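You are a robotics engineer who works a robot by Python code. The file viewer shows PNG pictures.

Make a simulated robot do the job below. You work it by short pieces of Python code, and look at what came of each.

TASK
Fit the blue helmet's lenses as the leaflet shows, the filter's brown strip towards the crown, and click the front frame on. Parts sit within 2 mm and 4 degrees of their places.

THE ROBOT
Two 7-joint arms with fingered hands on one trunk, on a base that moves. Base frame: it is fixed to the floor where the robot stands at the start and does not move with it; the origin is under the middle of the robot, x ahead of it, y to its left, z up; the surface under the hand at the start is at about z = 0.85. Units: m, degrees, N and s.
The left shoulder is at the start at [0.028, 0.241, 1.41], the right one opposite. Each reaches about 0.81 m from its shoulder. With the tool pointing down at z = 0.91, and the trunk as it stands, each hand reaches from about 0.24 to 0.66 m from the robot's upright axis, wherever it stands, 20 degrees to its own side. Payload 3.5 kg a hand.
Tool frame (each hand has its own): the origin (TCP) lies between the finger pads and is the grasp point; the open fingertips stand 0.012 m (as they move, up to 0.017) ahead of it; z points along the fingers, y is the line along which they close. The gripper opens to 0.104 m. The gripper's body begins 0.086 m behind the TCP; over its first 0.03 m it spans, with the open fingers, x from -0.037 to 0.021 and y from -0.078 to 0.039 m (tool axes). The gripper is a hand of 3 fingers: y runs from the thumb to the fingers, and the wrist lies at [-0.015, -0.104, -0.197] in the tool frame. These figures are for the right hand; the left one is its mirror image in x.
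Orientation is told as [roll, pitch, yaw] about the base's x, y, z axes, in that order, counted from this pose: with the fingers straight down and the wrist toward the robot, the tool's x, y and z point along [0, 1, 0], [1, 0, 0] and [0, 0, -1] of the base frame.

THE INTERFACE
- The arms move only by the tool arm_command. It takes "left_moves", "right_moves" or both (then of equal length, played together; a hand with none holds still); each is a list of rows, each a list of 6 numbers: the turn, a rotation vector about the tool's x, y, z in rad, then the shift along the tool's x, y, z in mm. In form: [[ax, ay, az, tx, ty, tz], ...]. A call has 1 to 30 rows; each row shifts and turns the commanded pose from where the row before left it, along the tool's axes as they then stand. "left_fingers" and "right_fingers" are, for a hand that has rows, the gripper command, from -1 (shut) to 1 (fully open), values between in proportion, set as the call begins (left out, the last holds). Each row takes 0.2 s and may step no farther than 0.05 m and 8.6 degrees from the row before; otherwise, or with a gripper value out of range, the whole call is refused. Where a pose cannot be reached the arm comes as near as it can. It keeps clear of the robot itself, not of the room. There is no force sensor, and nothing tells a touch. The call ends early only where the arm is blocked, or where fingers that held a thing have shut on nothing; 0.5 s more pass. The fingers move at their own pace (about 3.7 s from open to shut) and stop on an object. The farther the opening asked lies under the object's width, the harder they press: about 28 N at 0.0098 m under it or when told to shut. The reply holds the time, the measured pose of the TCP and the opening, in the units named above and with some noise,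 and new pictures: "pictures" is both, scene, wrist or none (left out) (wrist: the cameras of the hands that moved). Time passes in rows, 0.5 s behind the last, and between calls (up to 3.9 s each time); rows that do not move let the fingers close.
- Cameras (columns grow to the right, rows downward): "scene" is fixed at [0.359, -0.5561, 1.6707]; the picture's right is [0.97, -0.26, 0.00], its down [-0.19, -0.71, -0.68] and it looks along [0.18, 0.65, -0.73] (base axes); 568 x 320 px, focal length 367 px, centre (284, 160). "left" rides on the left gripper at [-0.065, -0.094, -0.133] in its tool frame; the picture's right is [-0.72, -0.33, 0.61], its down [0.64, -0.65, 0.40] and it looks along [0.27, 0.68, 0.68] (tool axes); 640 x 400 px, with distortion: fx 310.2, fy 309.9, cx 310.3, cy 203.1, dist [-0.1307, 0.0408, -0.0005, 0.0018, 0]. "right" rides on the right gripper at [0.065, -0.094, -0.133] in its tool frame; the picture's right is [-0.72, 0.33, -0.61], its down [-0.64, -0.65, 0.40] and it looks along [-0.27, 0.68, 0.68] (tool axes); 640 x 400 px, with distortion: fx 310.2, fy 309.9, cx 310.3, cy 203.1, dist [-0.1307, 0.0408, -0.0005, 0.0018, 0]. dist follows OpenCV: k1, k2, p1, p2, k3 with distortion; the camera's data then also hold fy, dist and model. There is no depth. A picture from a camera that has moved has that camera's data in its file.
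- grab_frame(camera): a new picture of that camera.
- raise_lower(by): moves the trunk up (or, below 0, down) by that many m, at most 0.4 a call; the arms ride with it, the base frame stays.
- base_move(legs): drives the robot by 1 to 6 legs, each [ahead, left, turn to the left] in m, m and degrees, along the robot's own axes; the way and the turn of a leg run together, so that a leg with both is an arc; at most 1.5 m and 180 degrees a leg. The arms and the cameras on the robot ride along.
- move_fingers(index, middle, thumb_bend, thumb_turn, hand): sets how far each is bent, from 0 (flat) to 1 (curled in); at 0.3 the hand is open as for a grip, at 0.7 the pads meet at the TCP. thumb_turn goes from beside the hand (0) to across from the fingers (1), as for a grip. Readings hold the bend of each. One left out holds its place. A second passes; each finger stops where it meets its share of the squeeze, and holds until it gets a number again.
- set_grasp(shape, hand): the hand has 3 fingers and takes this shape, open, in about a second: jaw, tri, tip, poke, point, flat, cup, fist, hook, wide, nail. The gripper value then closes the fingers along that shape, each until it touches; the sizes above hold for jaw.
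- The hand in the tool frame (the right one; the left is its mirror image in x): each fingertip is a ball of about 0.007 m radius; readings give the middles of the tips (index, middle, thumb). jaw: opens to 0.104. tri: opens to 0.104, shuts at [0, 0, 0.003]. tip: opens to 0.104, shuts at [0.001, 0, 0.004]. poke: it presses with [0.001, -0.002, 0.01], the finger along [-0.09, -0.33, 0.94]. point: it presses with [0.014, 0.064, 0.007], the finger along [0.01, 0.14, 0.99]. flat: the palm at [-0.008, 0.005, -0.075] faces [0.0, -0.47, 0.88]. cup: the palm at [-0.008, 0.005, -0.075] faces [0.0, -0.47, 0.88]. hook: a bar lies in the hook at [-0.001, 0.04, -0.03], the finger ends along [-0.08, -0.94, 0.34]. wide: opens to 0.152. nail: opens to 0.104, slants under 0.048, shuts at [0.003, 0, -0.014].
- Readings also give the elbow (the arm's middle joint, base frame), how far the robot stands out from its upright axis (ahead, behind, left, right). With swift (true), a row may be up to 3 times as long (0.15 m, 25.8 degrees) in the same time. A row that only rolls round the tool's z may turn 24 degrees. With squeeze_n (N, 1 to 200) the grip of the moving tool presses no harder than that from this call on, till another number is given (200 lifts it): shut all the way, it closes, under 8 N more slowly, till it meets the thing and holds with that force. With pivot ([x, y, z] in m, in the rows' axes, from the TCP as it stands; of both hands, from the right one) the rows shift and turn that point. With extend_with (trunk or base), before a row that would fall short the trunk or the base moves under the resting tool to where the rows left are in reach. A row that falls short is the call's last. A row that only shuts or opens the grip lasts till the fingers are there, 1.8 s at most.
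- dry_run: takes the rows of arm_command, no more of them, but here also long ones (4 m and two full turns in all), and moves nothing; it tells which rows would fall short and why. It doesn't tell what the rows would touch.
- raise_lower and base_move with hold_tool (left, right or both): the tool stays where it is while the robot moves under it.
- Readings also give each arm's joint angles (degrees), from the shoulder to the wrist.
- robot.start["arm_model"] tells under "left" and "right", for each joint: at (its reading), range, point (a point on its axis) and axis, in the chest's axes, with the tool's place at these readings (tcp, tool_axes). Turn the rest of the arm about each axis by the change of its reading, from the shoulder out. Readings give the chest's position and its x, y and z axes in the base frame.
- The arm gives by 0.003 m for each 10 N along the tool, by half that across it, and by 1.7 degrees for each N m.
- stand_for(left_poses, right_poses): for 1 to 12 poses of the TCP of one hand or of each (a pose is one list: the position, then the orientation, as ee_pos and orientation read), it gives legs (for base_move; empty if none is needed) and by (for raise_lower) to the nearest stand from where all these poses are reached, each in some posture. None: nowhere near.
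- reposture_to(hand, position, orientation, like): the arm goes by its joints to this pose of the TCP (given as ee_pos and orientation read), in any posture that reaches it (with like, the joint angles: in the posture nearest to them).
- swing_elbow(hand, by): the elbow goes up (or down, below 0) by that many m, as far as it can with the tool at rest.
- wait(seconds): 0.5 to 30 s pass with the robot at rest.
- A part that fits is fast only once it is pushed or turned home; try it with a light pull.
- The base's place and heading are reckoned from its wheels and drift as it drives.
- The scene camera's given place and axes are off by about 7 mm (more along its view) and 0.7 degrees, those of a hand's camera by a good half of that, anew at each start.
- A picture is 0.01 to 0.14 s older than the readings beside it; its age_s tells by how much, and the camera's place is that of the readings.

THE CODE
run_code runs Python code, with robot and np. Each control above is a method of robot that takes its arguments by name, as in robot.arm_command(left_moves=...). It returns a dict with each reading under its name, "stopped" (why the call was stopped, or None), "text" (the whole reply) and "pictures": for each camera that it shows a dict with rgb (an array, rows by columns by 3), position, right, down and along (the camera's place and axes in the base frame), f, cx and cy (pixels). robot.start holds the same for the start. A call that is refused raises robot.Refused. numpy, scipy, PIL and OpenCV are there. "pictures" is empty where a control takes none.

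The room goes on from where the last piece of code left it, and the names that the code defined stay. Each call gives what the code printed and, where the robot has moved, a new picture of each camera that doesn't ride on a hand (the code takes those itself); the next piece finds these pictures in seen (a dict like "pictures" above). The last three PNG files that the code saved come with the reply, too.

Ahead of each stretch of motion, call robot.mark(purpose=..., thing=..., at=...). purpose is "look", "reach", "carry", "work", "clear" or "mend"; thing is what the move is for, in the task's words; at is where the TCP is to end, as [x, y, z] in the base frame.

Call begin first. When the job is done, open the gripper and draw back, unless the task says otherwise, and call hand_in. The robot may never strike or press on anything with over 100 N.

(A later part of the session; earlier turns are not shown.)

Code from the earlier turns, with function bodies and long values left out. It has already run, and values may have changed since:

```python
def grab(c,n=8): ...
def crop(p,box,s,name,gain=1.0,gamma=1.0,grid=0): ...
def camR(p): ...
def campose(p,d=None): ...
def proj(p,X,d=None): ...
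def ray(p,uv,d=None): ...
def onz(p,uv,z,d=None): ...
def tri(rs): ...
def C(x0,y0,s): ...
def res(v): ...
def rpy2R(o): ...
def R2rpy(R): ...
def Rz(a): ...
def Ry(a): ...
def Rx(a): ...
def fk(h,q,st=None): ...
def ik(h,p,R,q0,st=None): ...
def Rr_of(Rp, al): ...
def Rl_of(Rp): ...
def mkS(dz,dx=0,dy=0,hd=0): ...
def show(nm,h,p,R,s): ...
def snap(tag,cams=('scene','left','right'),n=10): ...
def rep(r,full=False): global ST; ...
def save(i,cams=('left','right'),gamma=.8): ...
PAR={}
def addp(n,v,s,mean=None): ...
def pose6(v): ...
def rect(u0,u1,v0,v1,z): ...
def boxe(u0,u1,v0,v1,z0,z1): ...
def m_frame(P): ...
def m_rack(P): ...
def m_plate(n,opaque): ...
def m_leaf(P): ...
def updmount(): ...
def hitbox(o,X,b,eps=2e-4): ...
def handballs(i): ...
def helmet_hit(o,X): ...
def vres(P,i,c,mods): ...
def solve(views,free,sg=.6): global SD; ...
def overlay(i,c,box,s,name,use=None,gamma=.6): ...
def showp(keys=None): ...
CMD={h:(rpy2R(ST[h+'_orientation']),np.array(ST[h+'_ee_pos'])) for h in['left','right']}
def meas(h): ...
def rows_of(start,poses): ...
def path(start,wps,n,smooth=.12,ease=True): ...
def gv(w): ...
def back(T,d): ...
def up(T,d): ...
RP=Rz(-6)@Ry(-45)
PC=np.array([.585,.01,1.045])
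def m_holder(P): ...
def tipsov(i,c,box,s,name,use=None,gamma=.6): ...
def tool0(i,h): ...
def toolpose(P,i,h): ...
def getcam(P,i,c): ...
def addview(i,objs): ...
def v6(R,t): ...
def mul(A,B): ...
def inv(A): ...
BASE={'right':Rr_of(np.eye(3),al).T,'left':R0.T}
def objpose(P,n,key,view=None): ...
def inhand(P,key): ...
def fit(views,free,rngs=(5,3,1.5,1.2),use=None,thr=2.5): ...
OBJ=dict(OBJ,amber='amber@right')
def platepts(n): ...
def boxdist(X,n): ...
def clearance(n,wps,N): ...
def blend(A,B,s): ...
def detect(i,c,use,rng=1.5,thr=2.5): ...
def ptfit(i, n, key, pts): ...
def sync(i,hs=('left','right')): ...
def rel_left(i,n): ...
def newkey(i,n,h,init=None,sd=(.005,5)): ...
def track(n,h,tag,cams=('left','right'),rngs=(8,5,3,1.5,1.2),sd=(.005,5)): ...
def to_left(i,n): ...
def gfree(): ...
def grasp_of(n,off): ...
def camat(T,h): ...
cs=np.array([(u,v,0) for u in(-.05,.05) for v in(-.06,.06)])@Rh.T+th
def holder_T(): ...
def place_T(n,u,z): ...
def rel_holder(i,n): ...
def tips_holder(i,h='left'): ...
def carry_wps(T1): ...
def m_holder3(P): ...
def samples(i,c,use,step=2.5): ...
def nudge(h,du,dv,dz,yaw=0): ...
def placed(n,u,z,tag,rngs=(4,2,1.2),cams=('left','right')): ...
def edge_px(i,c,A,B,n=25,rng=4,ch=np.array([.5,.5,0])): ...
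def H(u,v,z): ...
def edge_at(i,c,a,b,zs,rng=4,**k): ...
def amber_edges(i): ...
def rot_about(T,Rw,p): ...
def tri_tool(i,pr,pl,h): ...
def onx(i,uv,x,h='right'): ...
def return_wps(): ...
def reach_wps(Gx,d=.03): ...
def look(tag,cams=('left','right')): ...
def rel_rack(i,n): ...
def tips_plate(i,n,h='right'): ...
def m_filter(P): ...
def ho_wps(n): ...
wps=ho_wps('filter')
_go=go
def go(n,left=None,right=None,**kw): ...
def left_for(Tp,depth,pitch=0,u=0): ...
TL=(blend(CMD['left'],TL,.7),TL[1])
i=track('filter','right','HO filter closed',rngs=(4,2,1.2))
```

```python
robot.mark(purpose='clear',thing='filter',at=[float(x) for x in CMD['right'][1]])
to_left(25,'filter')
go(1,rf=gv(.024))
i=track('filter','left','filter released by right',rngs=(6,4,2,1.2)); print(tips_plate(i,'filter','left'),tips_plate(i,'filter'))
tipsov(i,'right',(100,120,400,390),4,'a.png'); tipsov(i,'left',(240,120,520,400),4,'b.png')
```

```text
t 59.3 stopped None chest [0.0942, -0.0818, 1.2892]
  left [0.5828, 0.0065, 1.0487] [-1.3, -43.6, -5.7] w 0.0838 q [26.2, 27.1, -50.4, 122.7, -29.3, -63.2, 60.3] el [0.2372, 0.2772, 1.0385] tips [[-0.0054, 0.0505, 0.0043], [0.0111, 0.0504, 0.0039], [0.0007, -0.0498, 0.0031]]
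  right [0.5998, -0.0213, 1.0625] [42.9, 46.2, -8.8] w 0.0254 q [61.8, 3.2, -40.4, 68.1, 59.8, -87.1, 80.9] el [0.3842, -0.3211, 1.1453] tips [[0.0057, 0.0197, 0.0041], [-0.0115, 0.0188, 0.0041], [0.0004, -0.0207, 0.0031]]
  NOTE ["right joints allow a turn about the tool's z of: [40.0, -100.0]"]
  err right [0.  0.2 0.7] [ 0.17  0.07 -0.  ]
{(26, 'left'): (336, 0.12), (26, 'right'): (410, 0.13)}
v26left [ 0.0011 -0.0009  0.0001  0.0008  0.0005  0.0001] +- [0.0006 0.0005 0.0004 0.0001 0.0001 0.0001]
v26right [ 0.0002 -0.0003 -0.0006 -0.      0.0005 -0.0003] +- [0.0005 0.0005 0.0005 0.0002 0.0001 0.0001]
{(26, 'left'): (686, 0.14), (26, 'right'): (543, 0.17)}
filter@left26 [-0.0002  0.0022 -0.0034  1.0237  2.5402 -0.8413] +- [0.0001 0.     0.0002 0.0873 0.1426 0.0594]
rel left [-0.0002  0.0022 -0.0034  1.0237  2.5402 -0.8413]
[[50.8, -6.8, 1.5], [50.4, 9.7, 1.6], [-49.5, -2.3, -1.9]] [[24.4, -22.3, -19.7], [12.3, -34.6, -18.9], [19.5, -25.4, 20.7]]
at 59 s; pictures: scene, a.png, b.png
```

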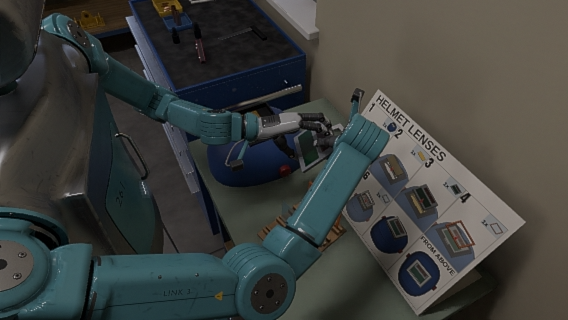

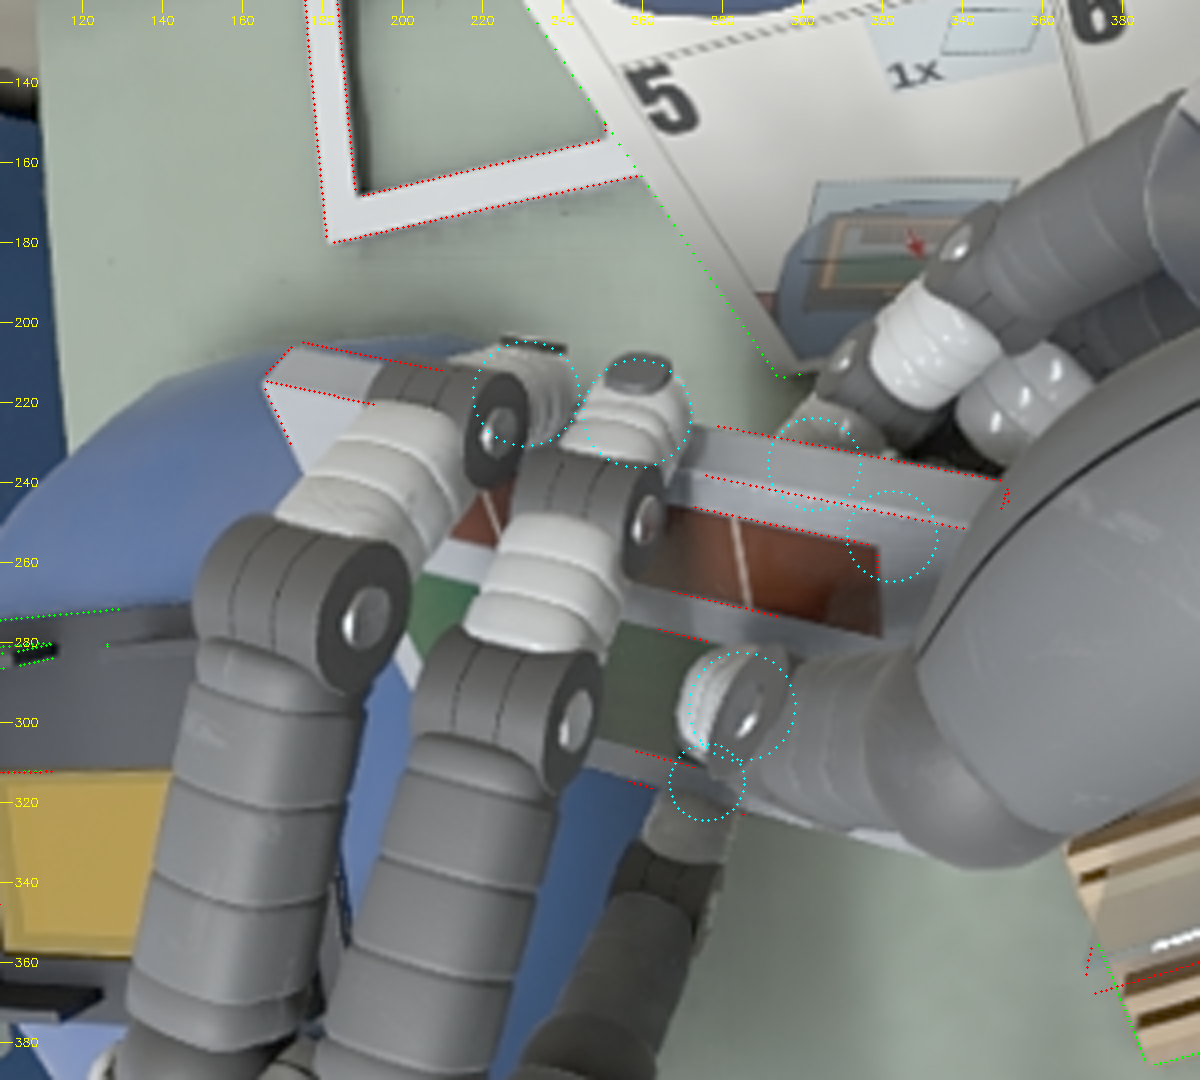

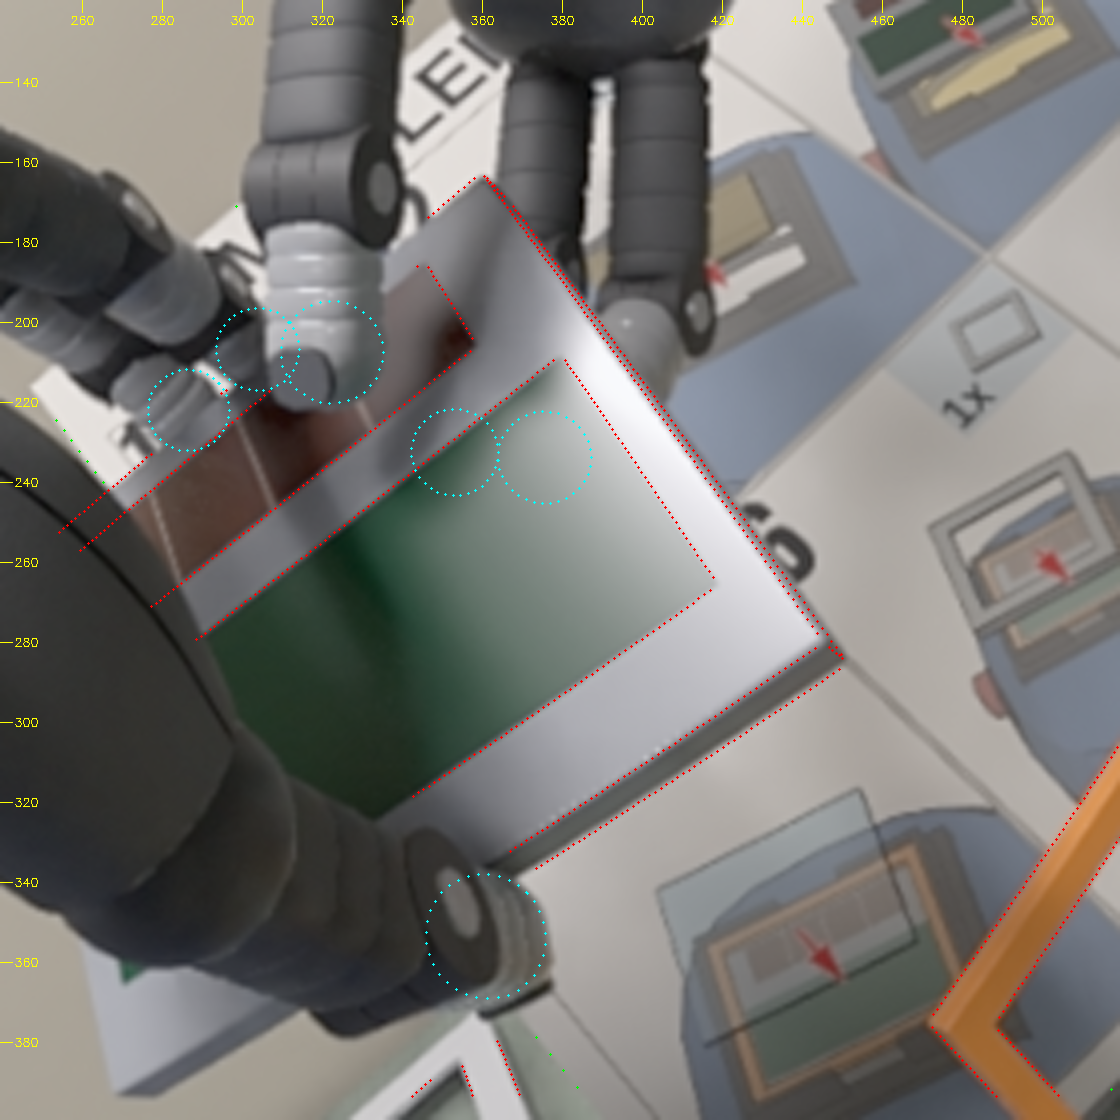

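```python
def carry_wps(T1,out=.07):
    T0=CMD['left']; a=(T0[0],T0[1]+T0[0][:,0]*out+[0,0,.002])
    b=(blend(T0,T1,.9),T1[1]+(a[1]-T1[1])*[.15,.15,0]+[0,0,.03])
    return [a,b,T1]
sync(26)
T1=place_T('filter',0,.0125); wps=carry_wps(T1); print(go(18,left=wps,dry=True))
robot.mark(purpose='carry',thing='filter',at=[float(x) for x in place_T('filter',0,-.008)[1]])
go(18,left=wps)
i=track('filter','left','filter above',rngs=(6,4,2,1.2)); print(rel_holder(i,'filter'),tips_holder(i))
tipsov(i,'right',(0,230,200,400),6,'a.png'); tipsov(i,'left',(230,120,520,400),4,'b.png')
```

```text
every row is in reach
left fingertips at the last pose, as now bent (base frame): [[0.546, 0.197, 1.003], [0.542, 0.213, 1.002], [0.447, 0.182, 0.999]]
t 63.3 stopped None chest [0.0943, -0.0827, 1.291]
  left [0.4963, 0.1899, 1.0047] [-0.6, -2.3, 12.4] w 0.0838 q [25.5, 52.5, -31.1, 133.1, 25.0, -91.4, 60.8] el [0.2074, 0.3879, 1.1177] tips [[-0.0054, 0.0505, 0.0043], [0.0111, 0.0504, 0.0039], [0.0007, -0.0498, 0.0031]]
  right [0.6, -0.0214, 1.0625] [42.9, 46.2, -8.9] w 0.0247 q [61.7, 3.2, -40.5, 67.9, 59.8, -86.9, 80.7] el [0.3825, -0.3224, 1.1472] tips [[0.0057, 0.0197, 0.0041], [-0.0115, 0.0188, 0.0041], [-0.0002, -0.0199, 0.0029]]
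  NOTE ["left joints allow a turn about the tool's z of: [240.0, -30.0]"]
  err left [ 0.7 -1.5  0.1] [0.4  0.32 0.01]
{(27, 'left'): (876, 0.15), (27, 'right'): (492, 0.13)}
v27left [-0.0001 -0.002   0.0009 -0.0003  0.0001 -0.0005] +- [0.0004 0.0004 0.0002 0.     0.     0.0001]
v27right [ 0.0005 -0.0005 -0.0001 -0.0001  0.0004 -0.0002] +- [0.0005 0.0005 0.0005 0.0002 0.0001 0.0001]
{(27, 'left'): (1258, 0.18), (27, 'right'): (777, 0.17)}
filter@left27 [ 0.0001  0.0024 -0.0038  1.4073  2.3253 -0.7346] +- [0.0001 0.     0.0001 0.0813 0.0978 0.0604]
rel left [ 0.0001  0.0024 -0.0038  1.4073  2.3253 -0.7346]
[ 0.62 -0.42 11.81  0.71 -0.01  0.16] [[51.1, -7.4, 13.5], [50.7, 9.1, 13.7], [-49.2, -2.9, 10.4]]
at 63 s; pictures: scene, a.png, b.png
```

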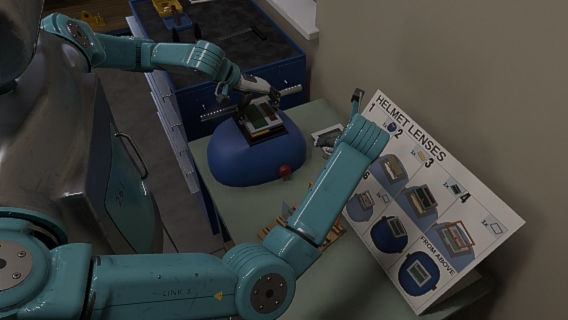

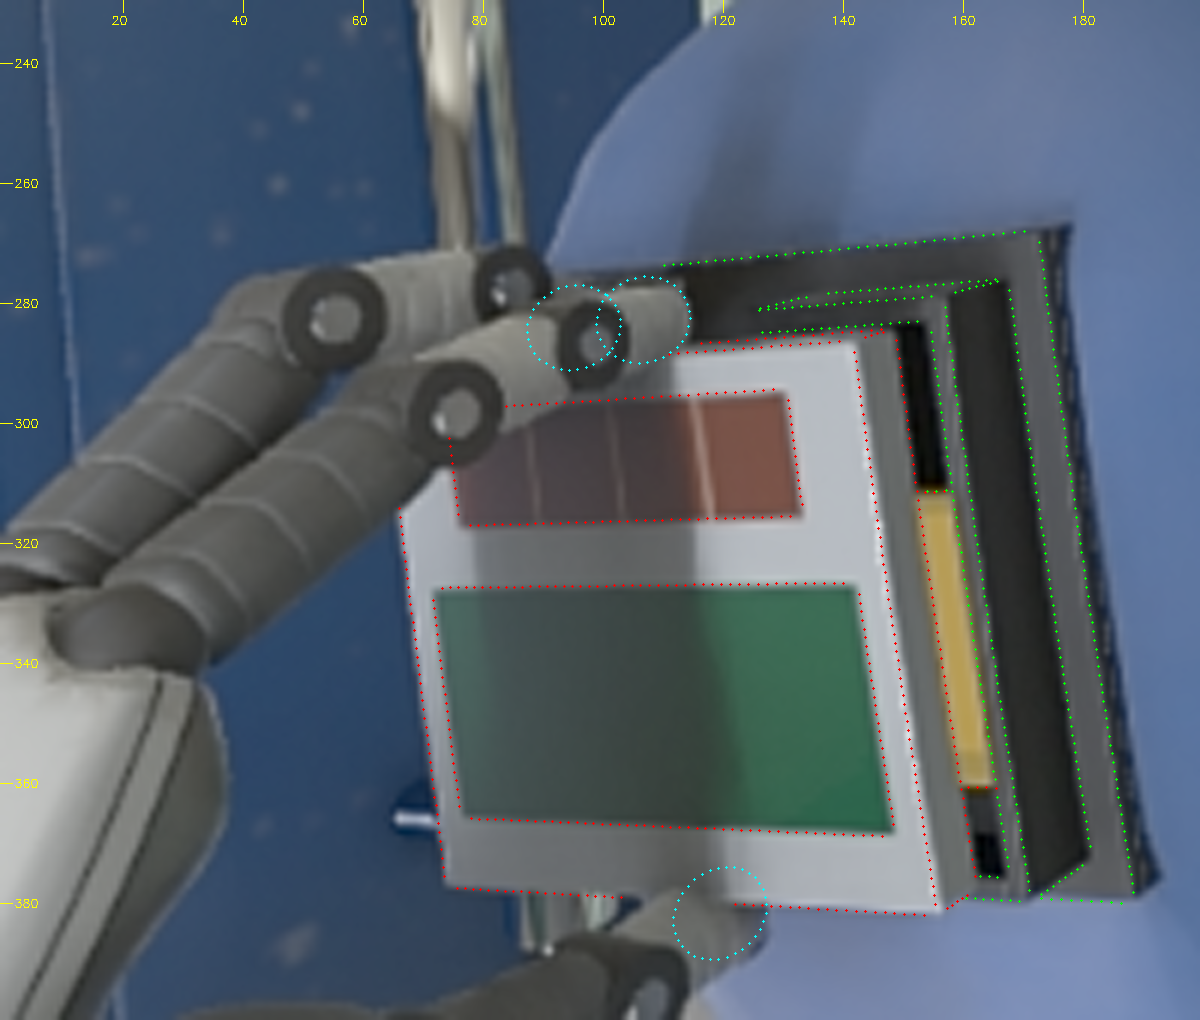

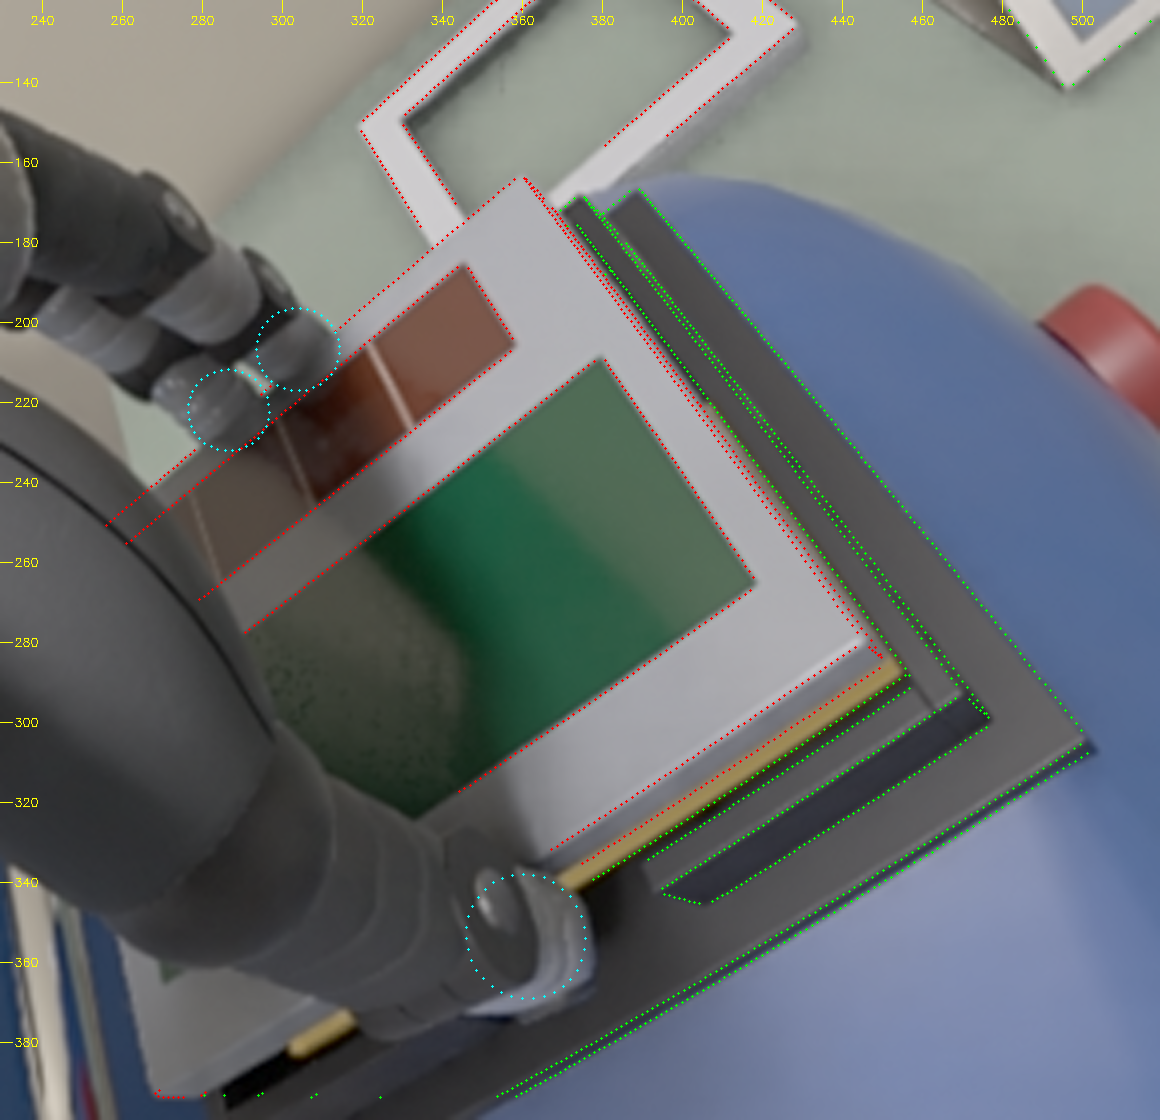

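```python
sync(27,['left'])
go(3,left=[place_T('filter',0,.006)])
i=track('filter','left','filter mouth',rngs=(2,1.2)); print(rel_holder(i,'filter'),tips_holder(i))
```

```text
t 64.2 stopped None chest [0.0941, -0.0825, 1.291]
  left [0.496, 0.1919, 0.9988] [-1.7, -2.4, 12.5] w 0.0838 q [23.7, 53.2, -30.4, 132.9, 25.1, -89.0, 61.4] el [0.2015, 0.3937, 1.1153] tips [[-0.0054, 0.0505, 0.0043], [0.0111, 0.0504, 0.0039], [0.0007, -0.0498, 0.0031]]
  right [0.5998, -0.0212, 1.0626] [42.9, 46.2, -8.9] w 0.0247 q [61.7, 3.2, -40.5, 67.9, 59.8, -86.9, 80.7] el [0.3825, -0.3224, 1.1472] tips [[0.0057, 0.0197, 0.0041], [-0.0115, 0.0188, 0.0041], [-0.0002, -0.0199, 0.0029]]
  NOTE ["left joints allow a turn about the tool's z of: [240.0, -30.0]"]
  err left [0.7 0.7 0.3] [-0.24 -0.15  0.17]
{(28, 'left'): (925, 0.17), (28, 'right'): (487, 0.13)}
v28left [-0.001  -0.0015  0.0002 -0.0007 -0.0001 -0.0008] +- [0.0004 0.0004 0.0002 0.     0.     0.0001]
v28right [ 0.0004 -0.0006  0.0001 -0.      0.0004 -0.0002] +- [0.0005 0.0005 0.0005 0.0002 0.0001 0.0001]
{(28, 'left'): (1301, 0.18), (28, 'right'): (771, 0.19)}
filter@left28 [-0.      0.0024 -0.0036  1.3756  2.3857 -0.7831] +- [0.0001 0.     0.0001 0.0837 0.0999 0.0616]
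rel left [-0.      0.0024 -0.0036  1.3756  2.3857 -0.7831]
[-0.19  0.23  6.19 -0.51  0.01  0.12] [[50.4, -6.7, 8.0], [50.0, 9.8, 7.8], [-49.9, -2.3, 4.6]]
at 64 s; pictures: scene
```

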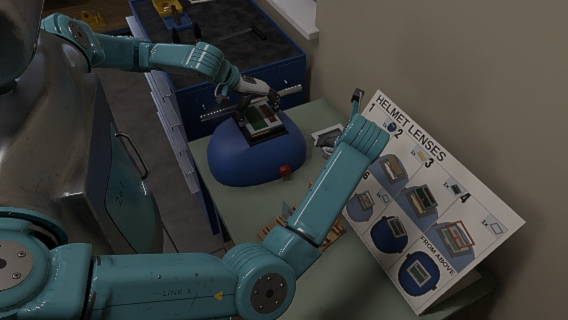

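```python
go(4,left=[nudge('left',0,-.3,-11.3)])
i=track('filter','left','filter down',rngs=(4,2,1.2)); print(rel_holder(i,'filter'),tips_holder(i))
tipsov(i,'right',(0,230,200,400),6,'a.png'); tipsov(i,'left',(230,120,520,400),4,'b.png')
```

```text
t 65.3 stopped None chest [0.0942, -0.0826, 1.291]
  left [0.4954, 0.1916, 0.9874] [-1.7, -2.4, 12.4] w 0.0838 q [22.4, 52.9, -31.1, 131.9, 23.4, -87.3, 61.5] el [0.1999, 0.39, 1.1122] tips [[-0.0054, 0.0505, 0.0043], [0.0111, 0.0504, 0.0039], [0.0007, -0.0498, 0.0031]]
  right [0.5999, -0.0214, 1.0625] [42.9, 46.2, -8.9] w 0.0247 q [61.7, 3.2, -40.5, 67.9, 59.8, -86.9, 80.7] el [0.3825, -0.3224, 1.1472] tips [[0.0057, 0.0197, 0.0041], [-0.0115, 0.0188, 0.0041], [-0.0002, -0.0199, 0.0029]]
  NOTE ["left joints allow a turn about the tool's z of: [240.0, -30.0]"]
  err left [-0.   0.7  0.2] [-0.24 -0.15  0.07]
{(29, 'left'): (938, 0.15), (29, 'right'): (565, 0.17)}
v29left [-0.0004 -0.0011  0.0008 -0.0002  0.0001  0.0001] +- [0.0004 0.0004 0.0002 0.     0.     0.0001]
v29right [ 0.0002 -0.0007 -0.     -0.0001  0.0005 -0.0003] +- [0.0005 0.0005 0.0005 0.0002 0.0001 0.0001]
{(29, 'left'): (1295, 0.16), (29, 'right'): (790, 0.19)}
filter@left29 [-0.      0.0024 -0.0037  1.504   2.2291 -0.7708] +- [0.0001 0.     0.0001 0.086  0.0944 0.0629]
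rel left [-0.      0.0024 -0.0037  1.504   2.2291 -0.7708]
[ 0.11 -0.05 -4.94 -0.33 -0.17  0.07] [[50.7, -7.1, -3.1], [50.4, 9.4, -3.3], [-49.6, -2.5, -6.5]]
at 65 s; pictures: scene, a.png, b.png
```

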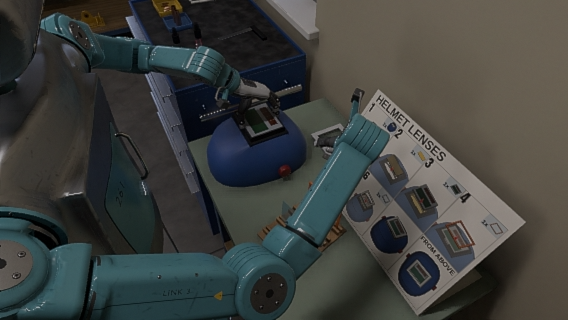

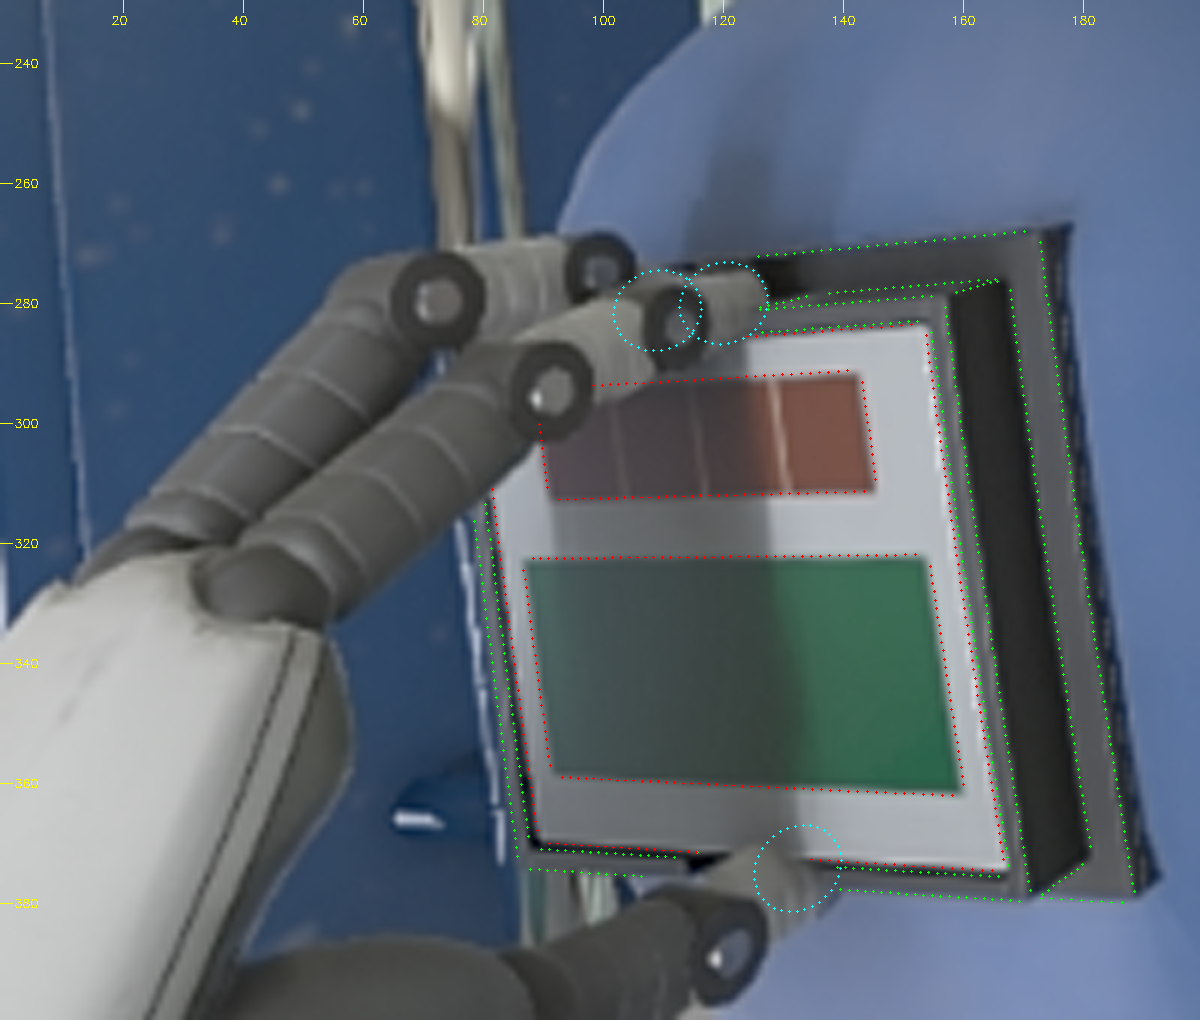

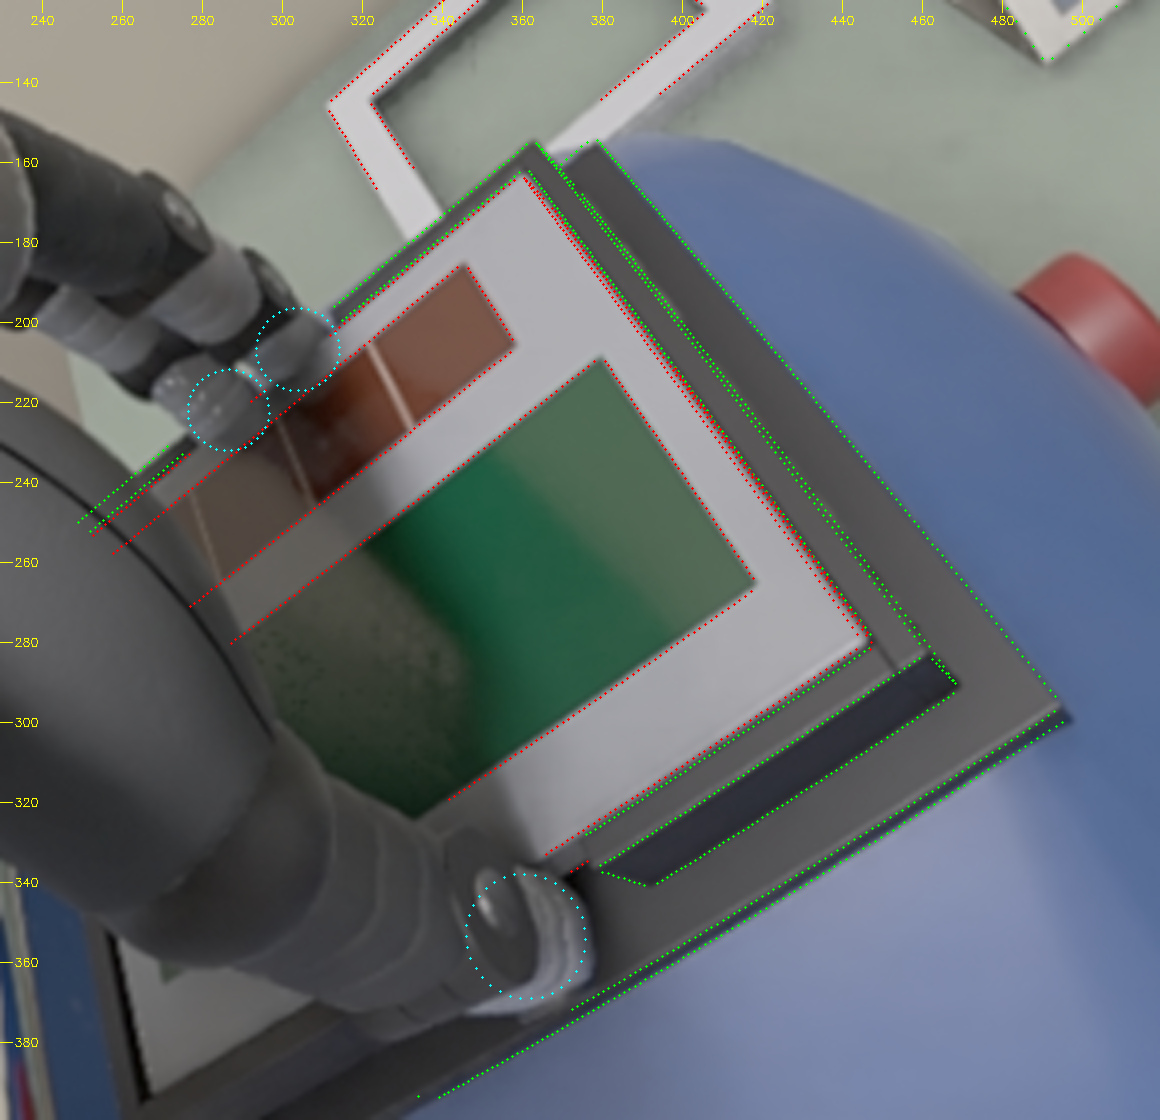

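```python
robot.mark(purpose='clear',thing='filter',at=[float(x) for x in CMD['left'][1]])
go(1,lf=1)
OBJ.pop('amber')
i=placed('filter',0,-.0107,'filter placed'); print(tips_holder(i))
tipsov(i,'right',(0,230,200,400),6,'a.png'); tipsov(i,'left',(230,120,520,400),4,'b.png')
```

```text
t 66.7 stopped None chest [0.0941, -0.0826, 1.291]
  left [0.4953, 0.1917, 0.9878] [-1.7, -2.4, 12.5] w 0.1035 q [22.4, 52.9, -31.0, 132.0, 23.5, -87.4, 61.6] el [0.1999, 0.39, 1.1122] tips [[-0.0054, 0.0581, 0.0033], [0.0104, 0.0595, 0.0035], [0.0009, -0.0604, 0.0017]]
  right [0.5999, -0.0213, 1.0625] [42.9, 46.2, -8.9] w 0.0247 q [61.7, 3.2, -40.5, 67.9, 59.8, -86.9, 80.7] el [0.3825, -0.3224, 1.1472] tips [[0.0057, 0.0197, 0.0041], [-0.0115, 0.0188, 0.0041], [-0.0002, -0.0199, 0.0029]]
  NOTE ["left joints allow a turn about the tool's z of: [240.0, -30.0]"]
  err left [-0.1  0.8  0.6] [-0.24 -0.15  0.17]
{(30, 'left'): (902, 0.14), (30, 'right'): (581, 0.13)}
v30left [-0.0003 -0.001   0.0005 -0.0003 -0.      0.0002] +- [0.0003 0.0004 0.0003 0.     0.     0.0001]
v30right [ 0.0001 -0.0006 -0.0001 -0.0001  0.0005 -0.0003] +- [0.0005 0.0005 0.0005 0.0001 0.0001 0.0001]
{(30, 'left'): (1209, 0.16), (30, 'right'): (779, 0.15)} rel holder [ -0.03  -0.47 -11.    -0.11   0.54   0.3 ] [0.0001 0.0001 0.0001 0.1023 0.0954 0.0729]
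[[58.1, -6.7, -1.2], [59.3, 9.1, -1.9], [-60.4, -2.4, -5.0]]
at 67 s; pictures: scene, a.png, b.png
```

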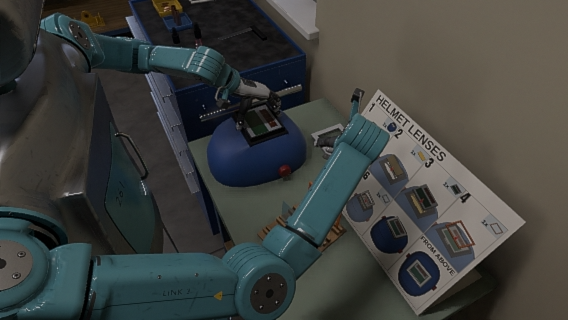

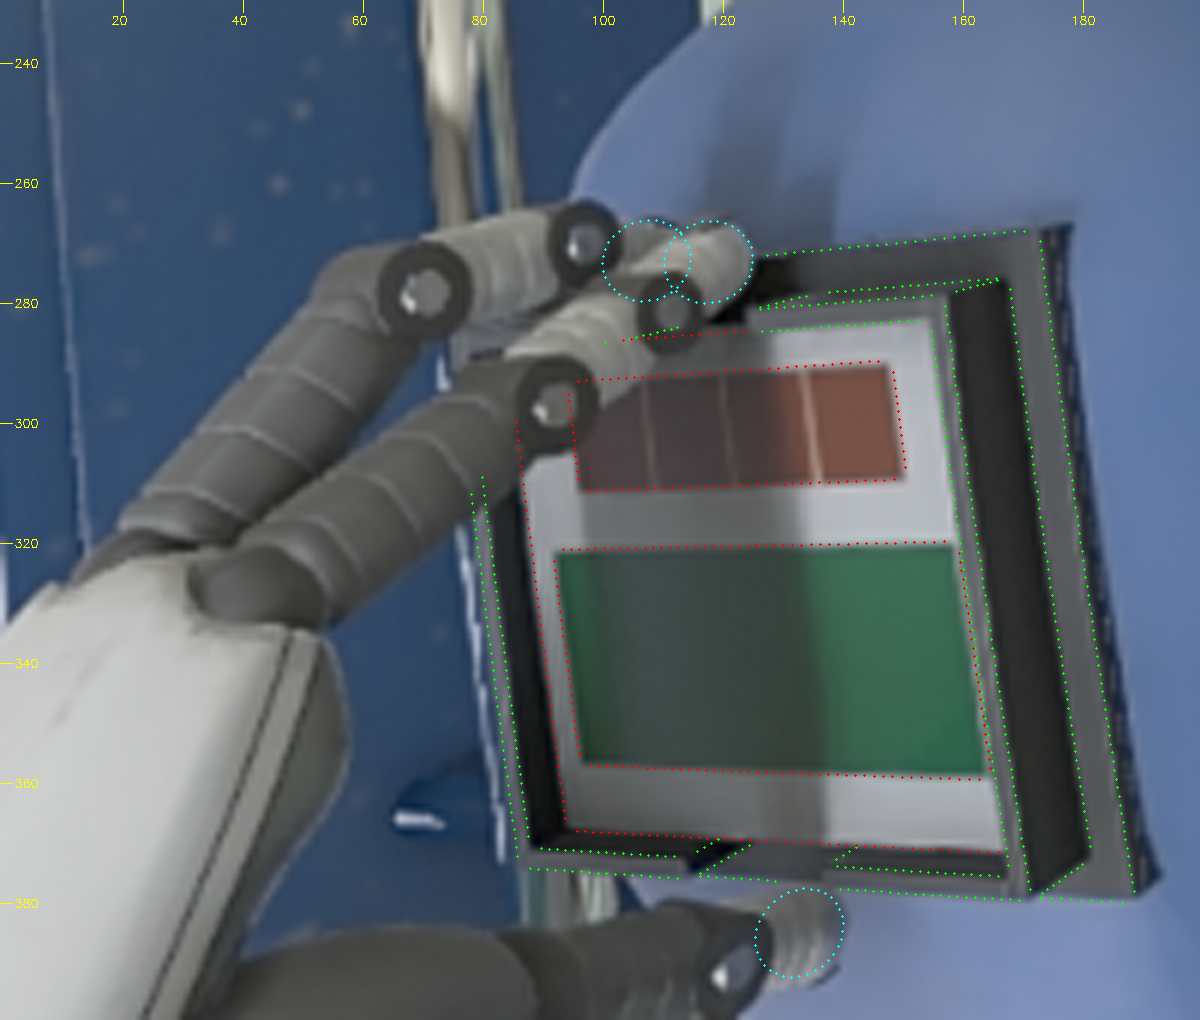

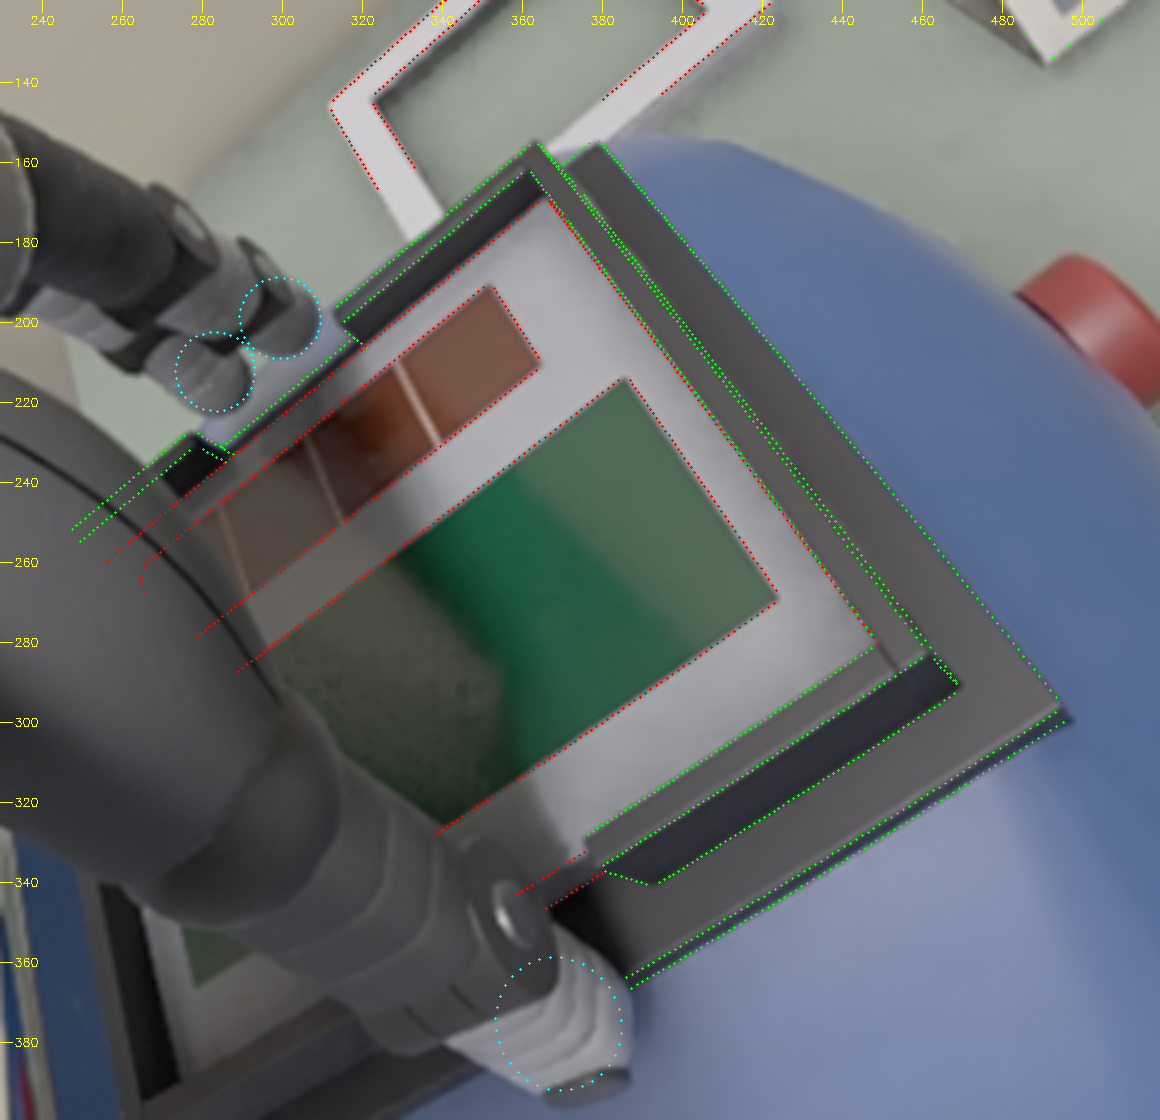

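```python
sync(30)
RP0,PC0=RP.copy(),PC.copy()
RP=RP0@Rz(-32); PC=PC0+[0.003,.018,.003]; HL=(Rl_of(RP),PC); WAIT=back(HL,.035)
Rg,tg=objpose(PAR,'gasket','gasket'); OFFG=np.array([.0452,-.039,0]); GG=(Rr_of(Rg,90),tg+Rg@OFFG)
HRg=(Rr_of(RP,90),PC+RP@OFFG)
a=dict(left=return_wps(),right=reach_wps(GG,.022))
print(robot.dry_run(right_moves=rows_of(CMD['right'],a['right']+[GG,up(GG,.1),HRg,HRg]),left_moves=rows_of(CMD['left'],a['left']+[WAIT,WAIT,HL]))['text'])
print(proj(camat(HRg,'right'),cs).round().tolist())
```

```text
every row is in reach
left fingertips at the last pose, as now bent (base frame): [[0.618, -0.011, 1.077], [0.627, 0.002, 1.083], [0.556, 0.064, 1.009]]
right fingertips at the last pose, as now bent (base frame): [[0.609, -0.024, 1.047], [0.601, -0.037, 1.04], [0.579, -0.026, 1.073]]
[[122.0, 346.0], [21.0, 330.0], [121.0, 239.0], [23.0, 231.0]]
at 67 s; pictures: scene
```

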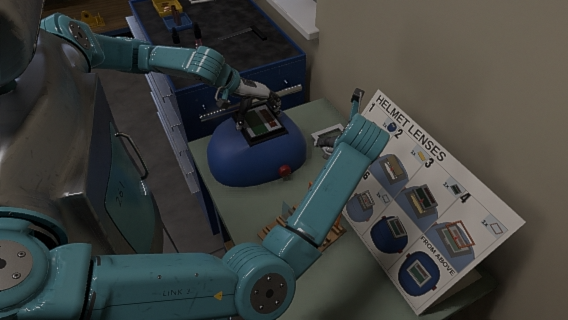

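```python
robot.mark(purpose='reach',thing='orange gasket',at=[float(x) for x in GG[1]])
go(15,rf=gv(.015),**a)
i=look('pre gasket')
tipsov(i,'right',(120,100,420,380),4,'a.png'); tipsov(i,'left',(340,0,640,400),3,'b.png')
T=toolpose(PAR,i,'right'); print(GG[0].T@(T[1]-GG[1]),tips_plate(i,'gasket'))
```

```text
t 70.1 stopped None chest [0.0938, -0.0827, 1.2899]
  left [0.5631, 0.031, 1.0711] [27.7, -36.5, -47.4] w 0.1035 q [32.2, 45.2, -50.0, 130.7, -4.5, -48.3, 33.2] el [0.2376, 0.3597, 1.0973] tips [[-0.0054, 0.0581, 0.0033], [0.0104, 0.0595, 0.0035], [0.0009, -0.0604, 0.0017]]
  right [0.6171, -0.1034, 0.9691] [0.2, 4.4, 25.8] w 0.0145 q [62.3, 15.2, -64.8, 82.5, 40.0, -71.8, 33.1] el [0.3744, -0.3757, 1.1451] tips [[0.0057, 0.0156, 0.0035], [-0.0115, 0.0136, 0.0044], [-0.0001, -0.016, 0.0036]]
  NOTE ["left joints allow a turn about the tool's z of: [280.0, -80.0]", "right joints allow a turn about the tool's z of: [70.0, -70.0]"]
  err left [-0.3  0.4 -1.6] [ 0.14  0.36 -0.06]
  err right [ 0.3 -0.8 -0.8] [ 0.07  0.09 -0.08]
{(31, 'left'): (430, 0.18), (31, 'right'): (578, 0.17)}
v31left [-0.0006  0.0006 -0.0007  0.0002 -0.0003  0.0001] +- [0.0006 0.0005 0.0005 0.0002 0.0001 0.0001]
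v31right [-0.      0.0008 -0.0003  0.0005 -0.0005  0.0002] +- [0.0005 0.0004 0.0004 0.     0.0001 0.0001]
[-0.0008  0.0001 -0.0214] [[63.0, -34.1, -15.7], [62.1, -51.2, -13.7], [63.0, -39.9, 15.9]]
at 70 s; pictures: scene, a.png, b.png
```

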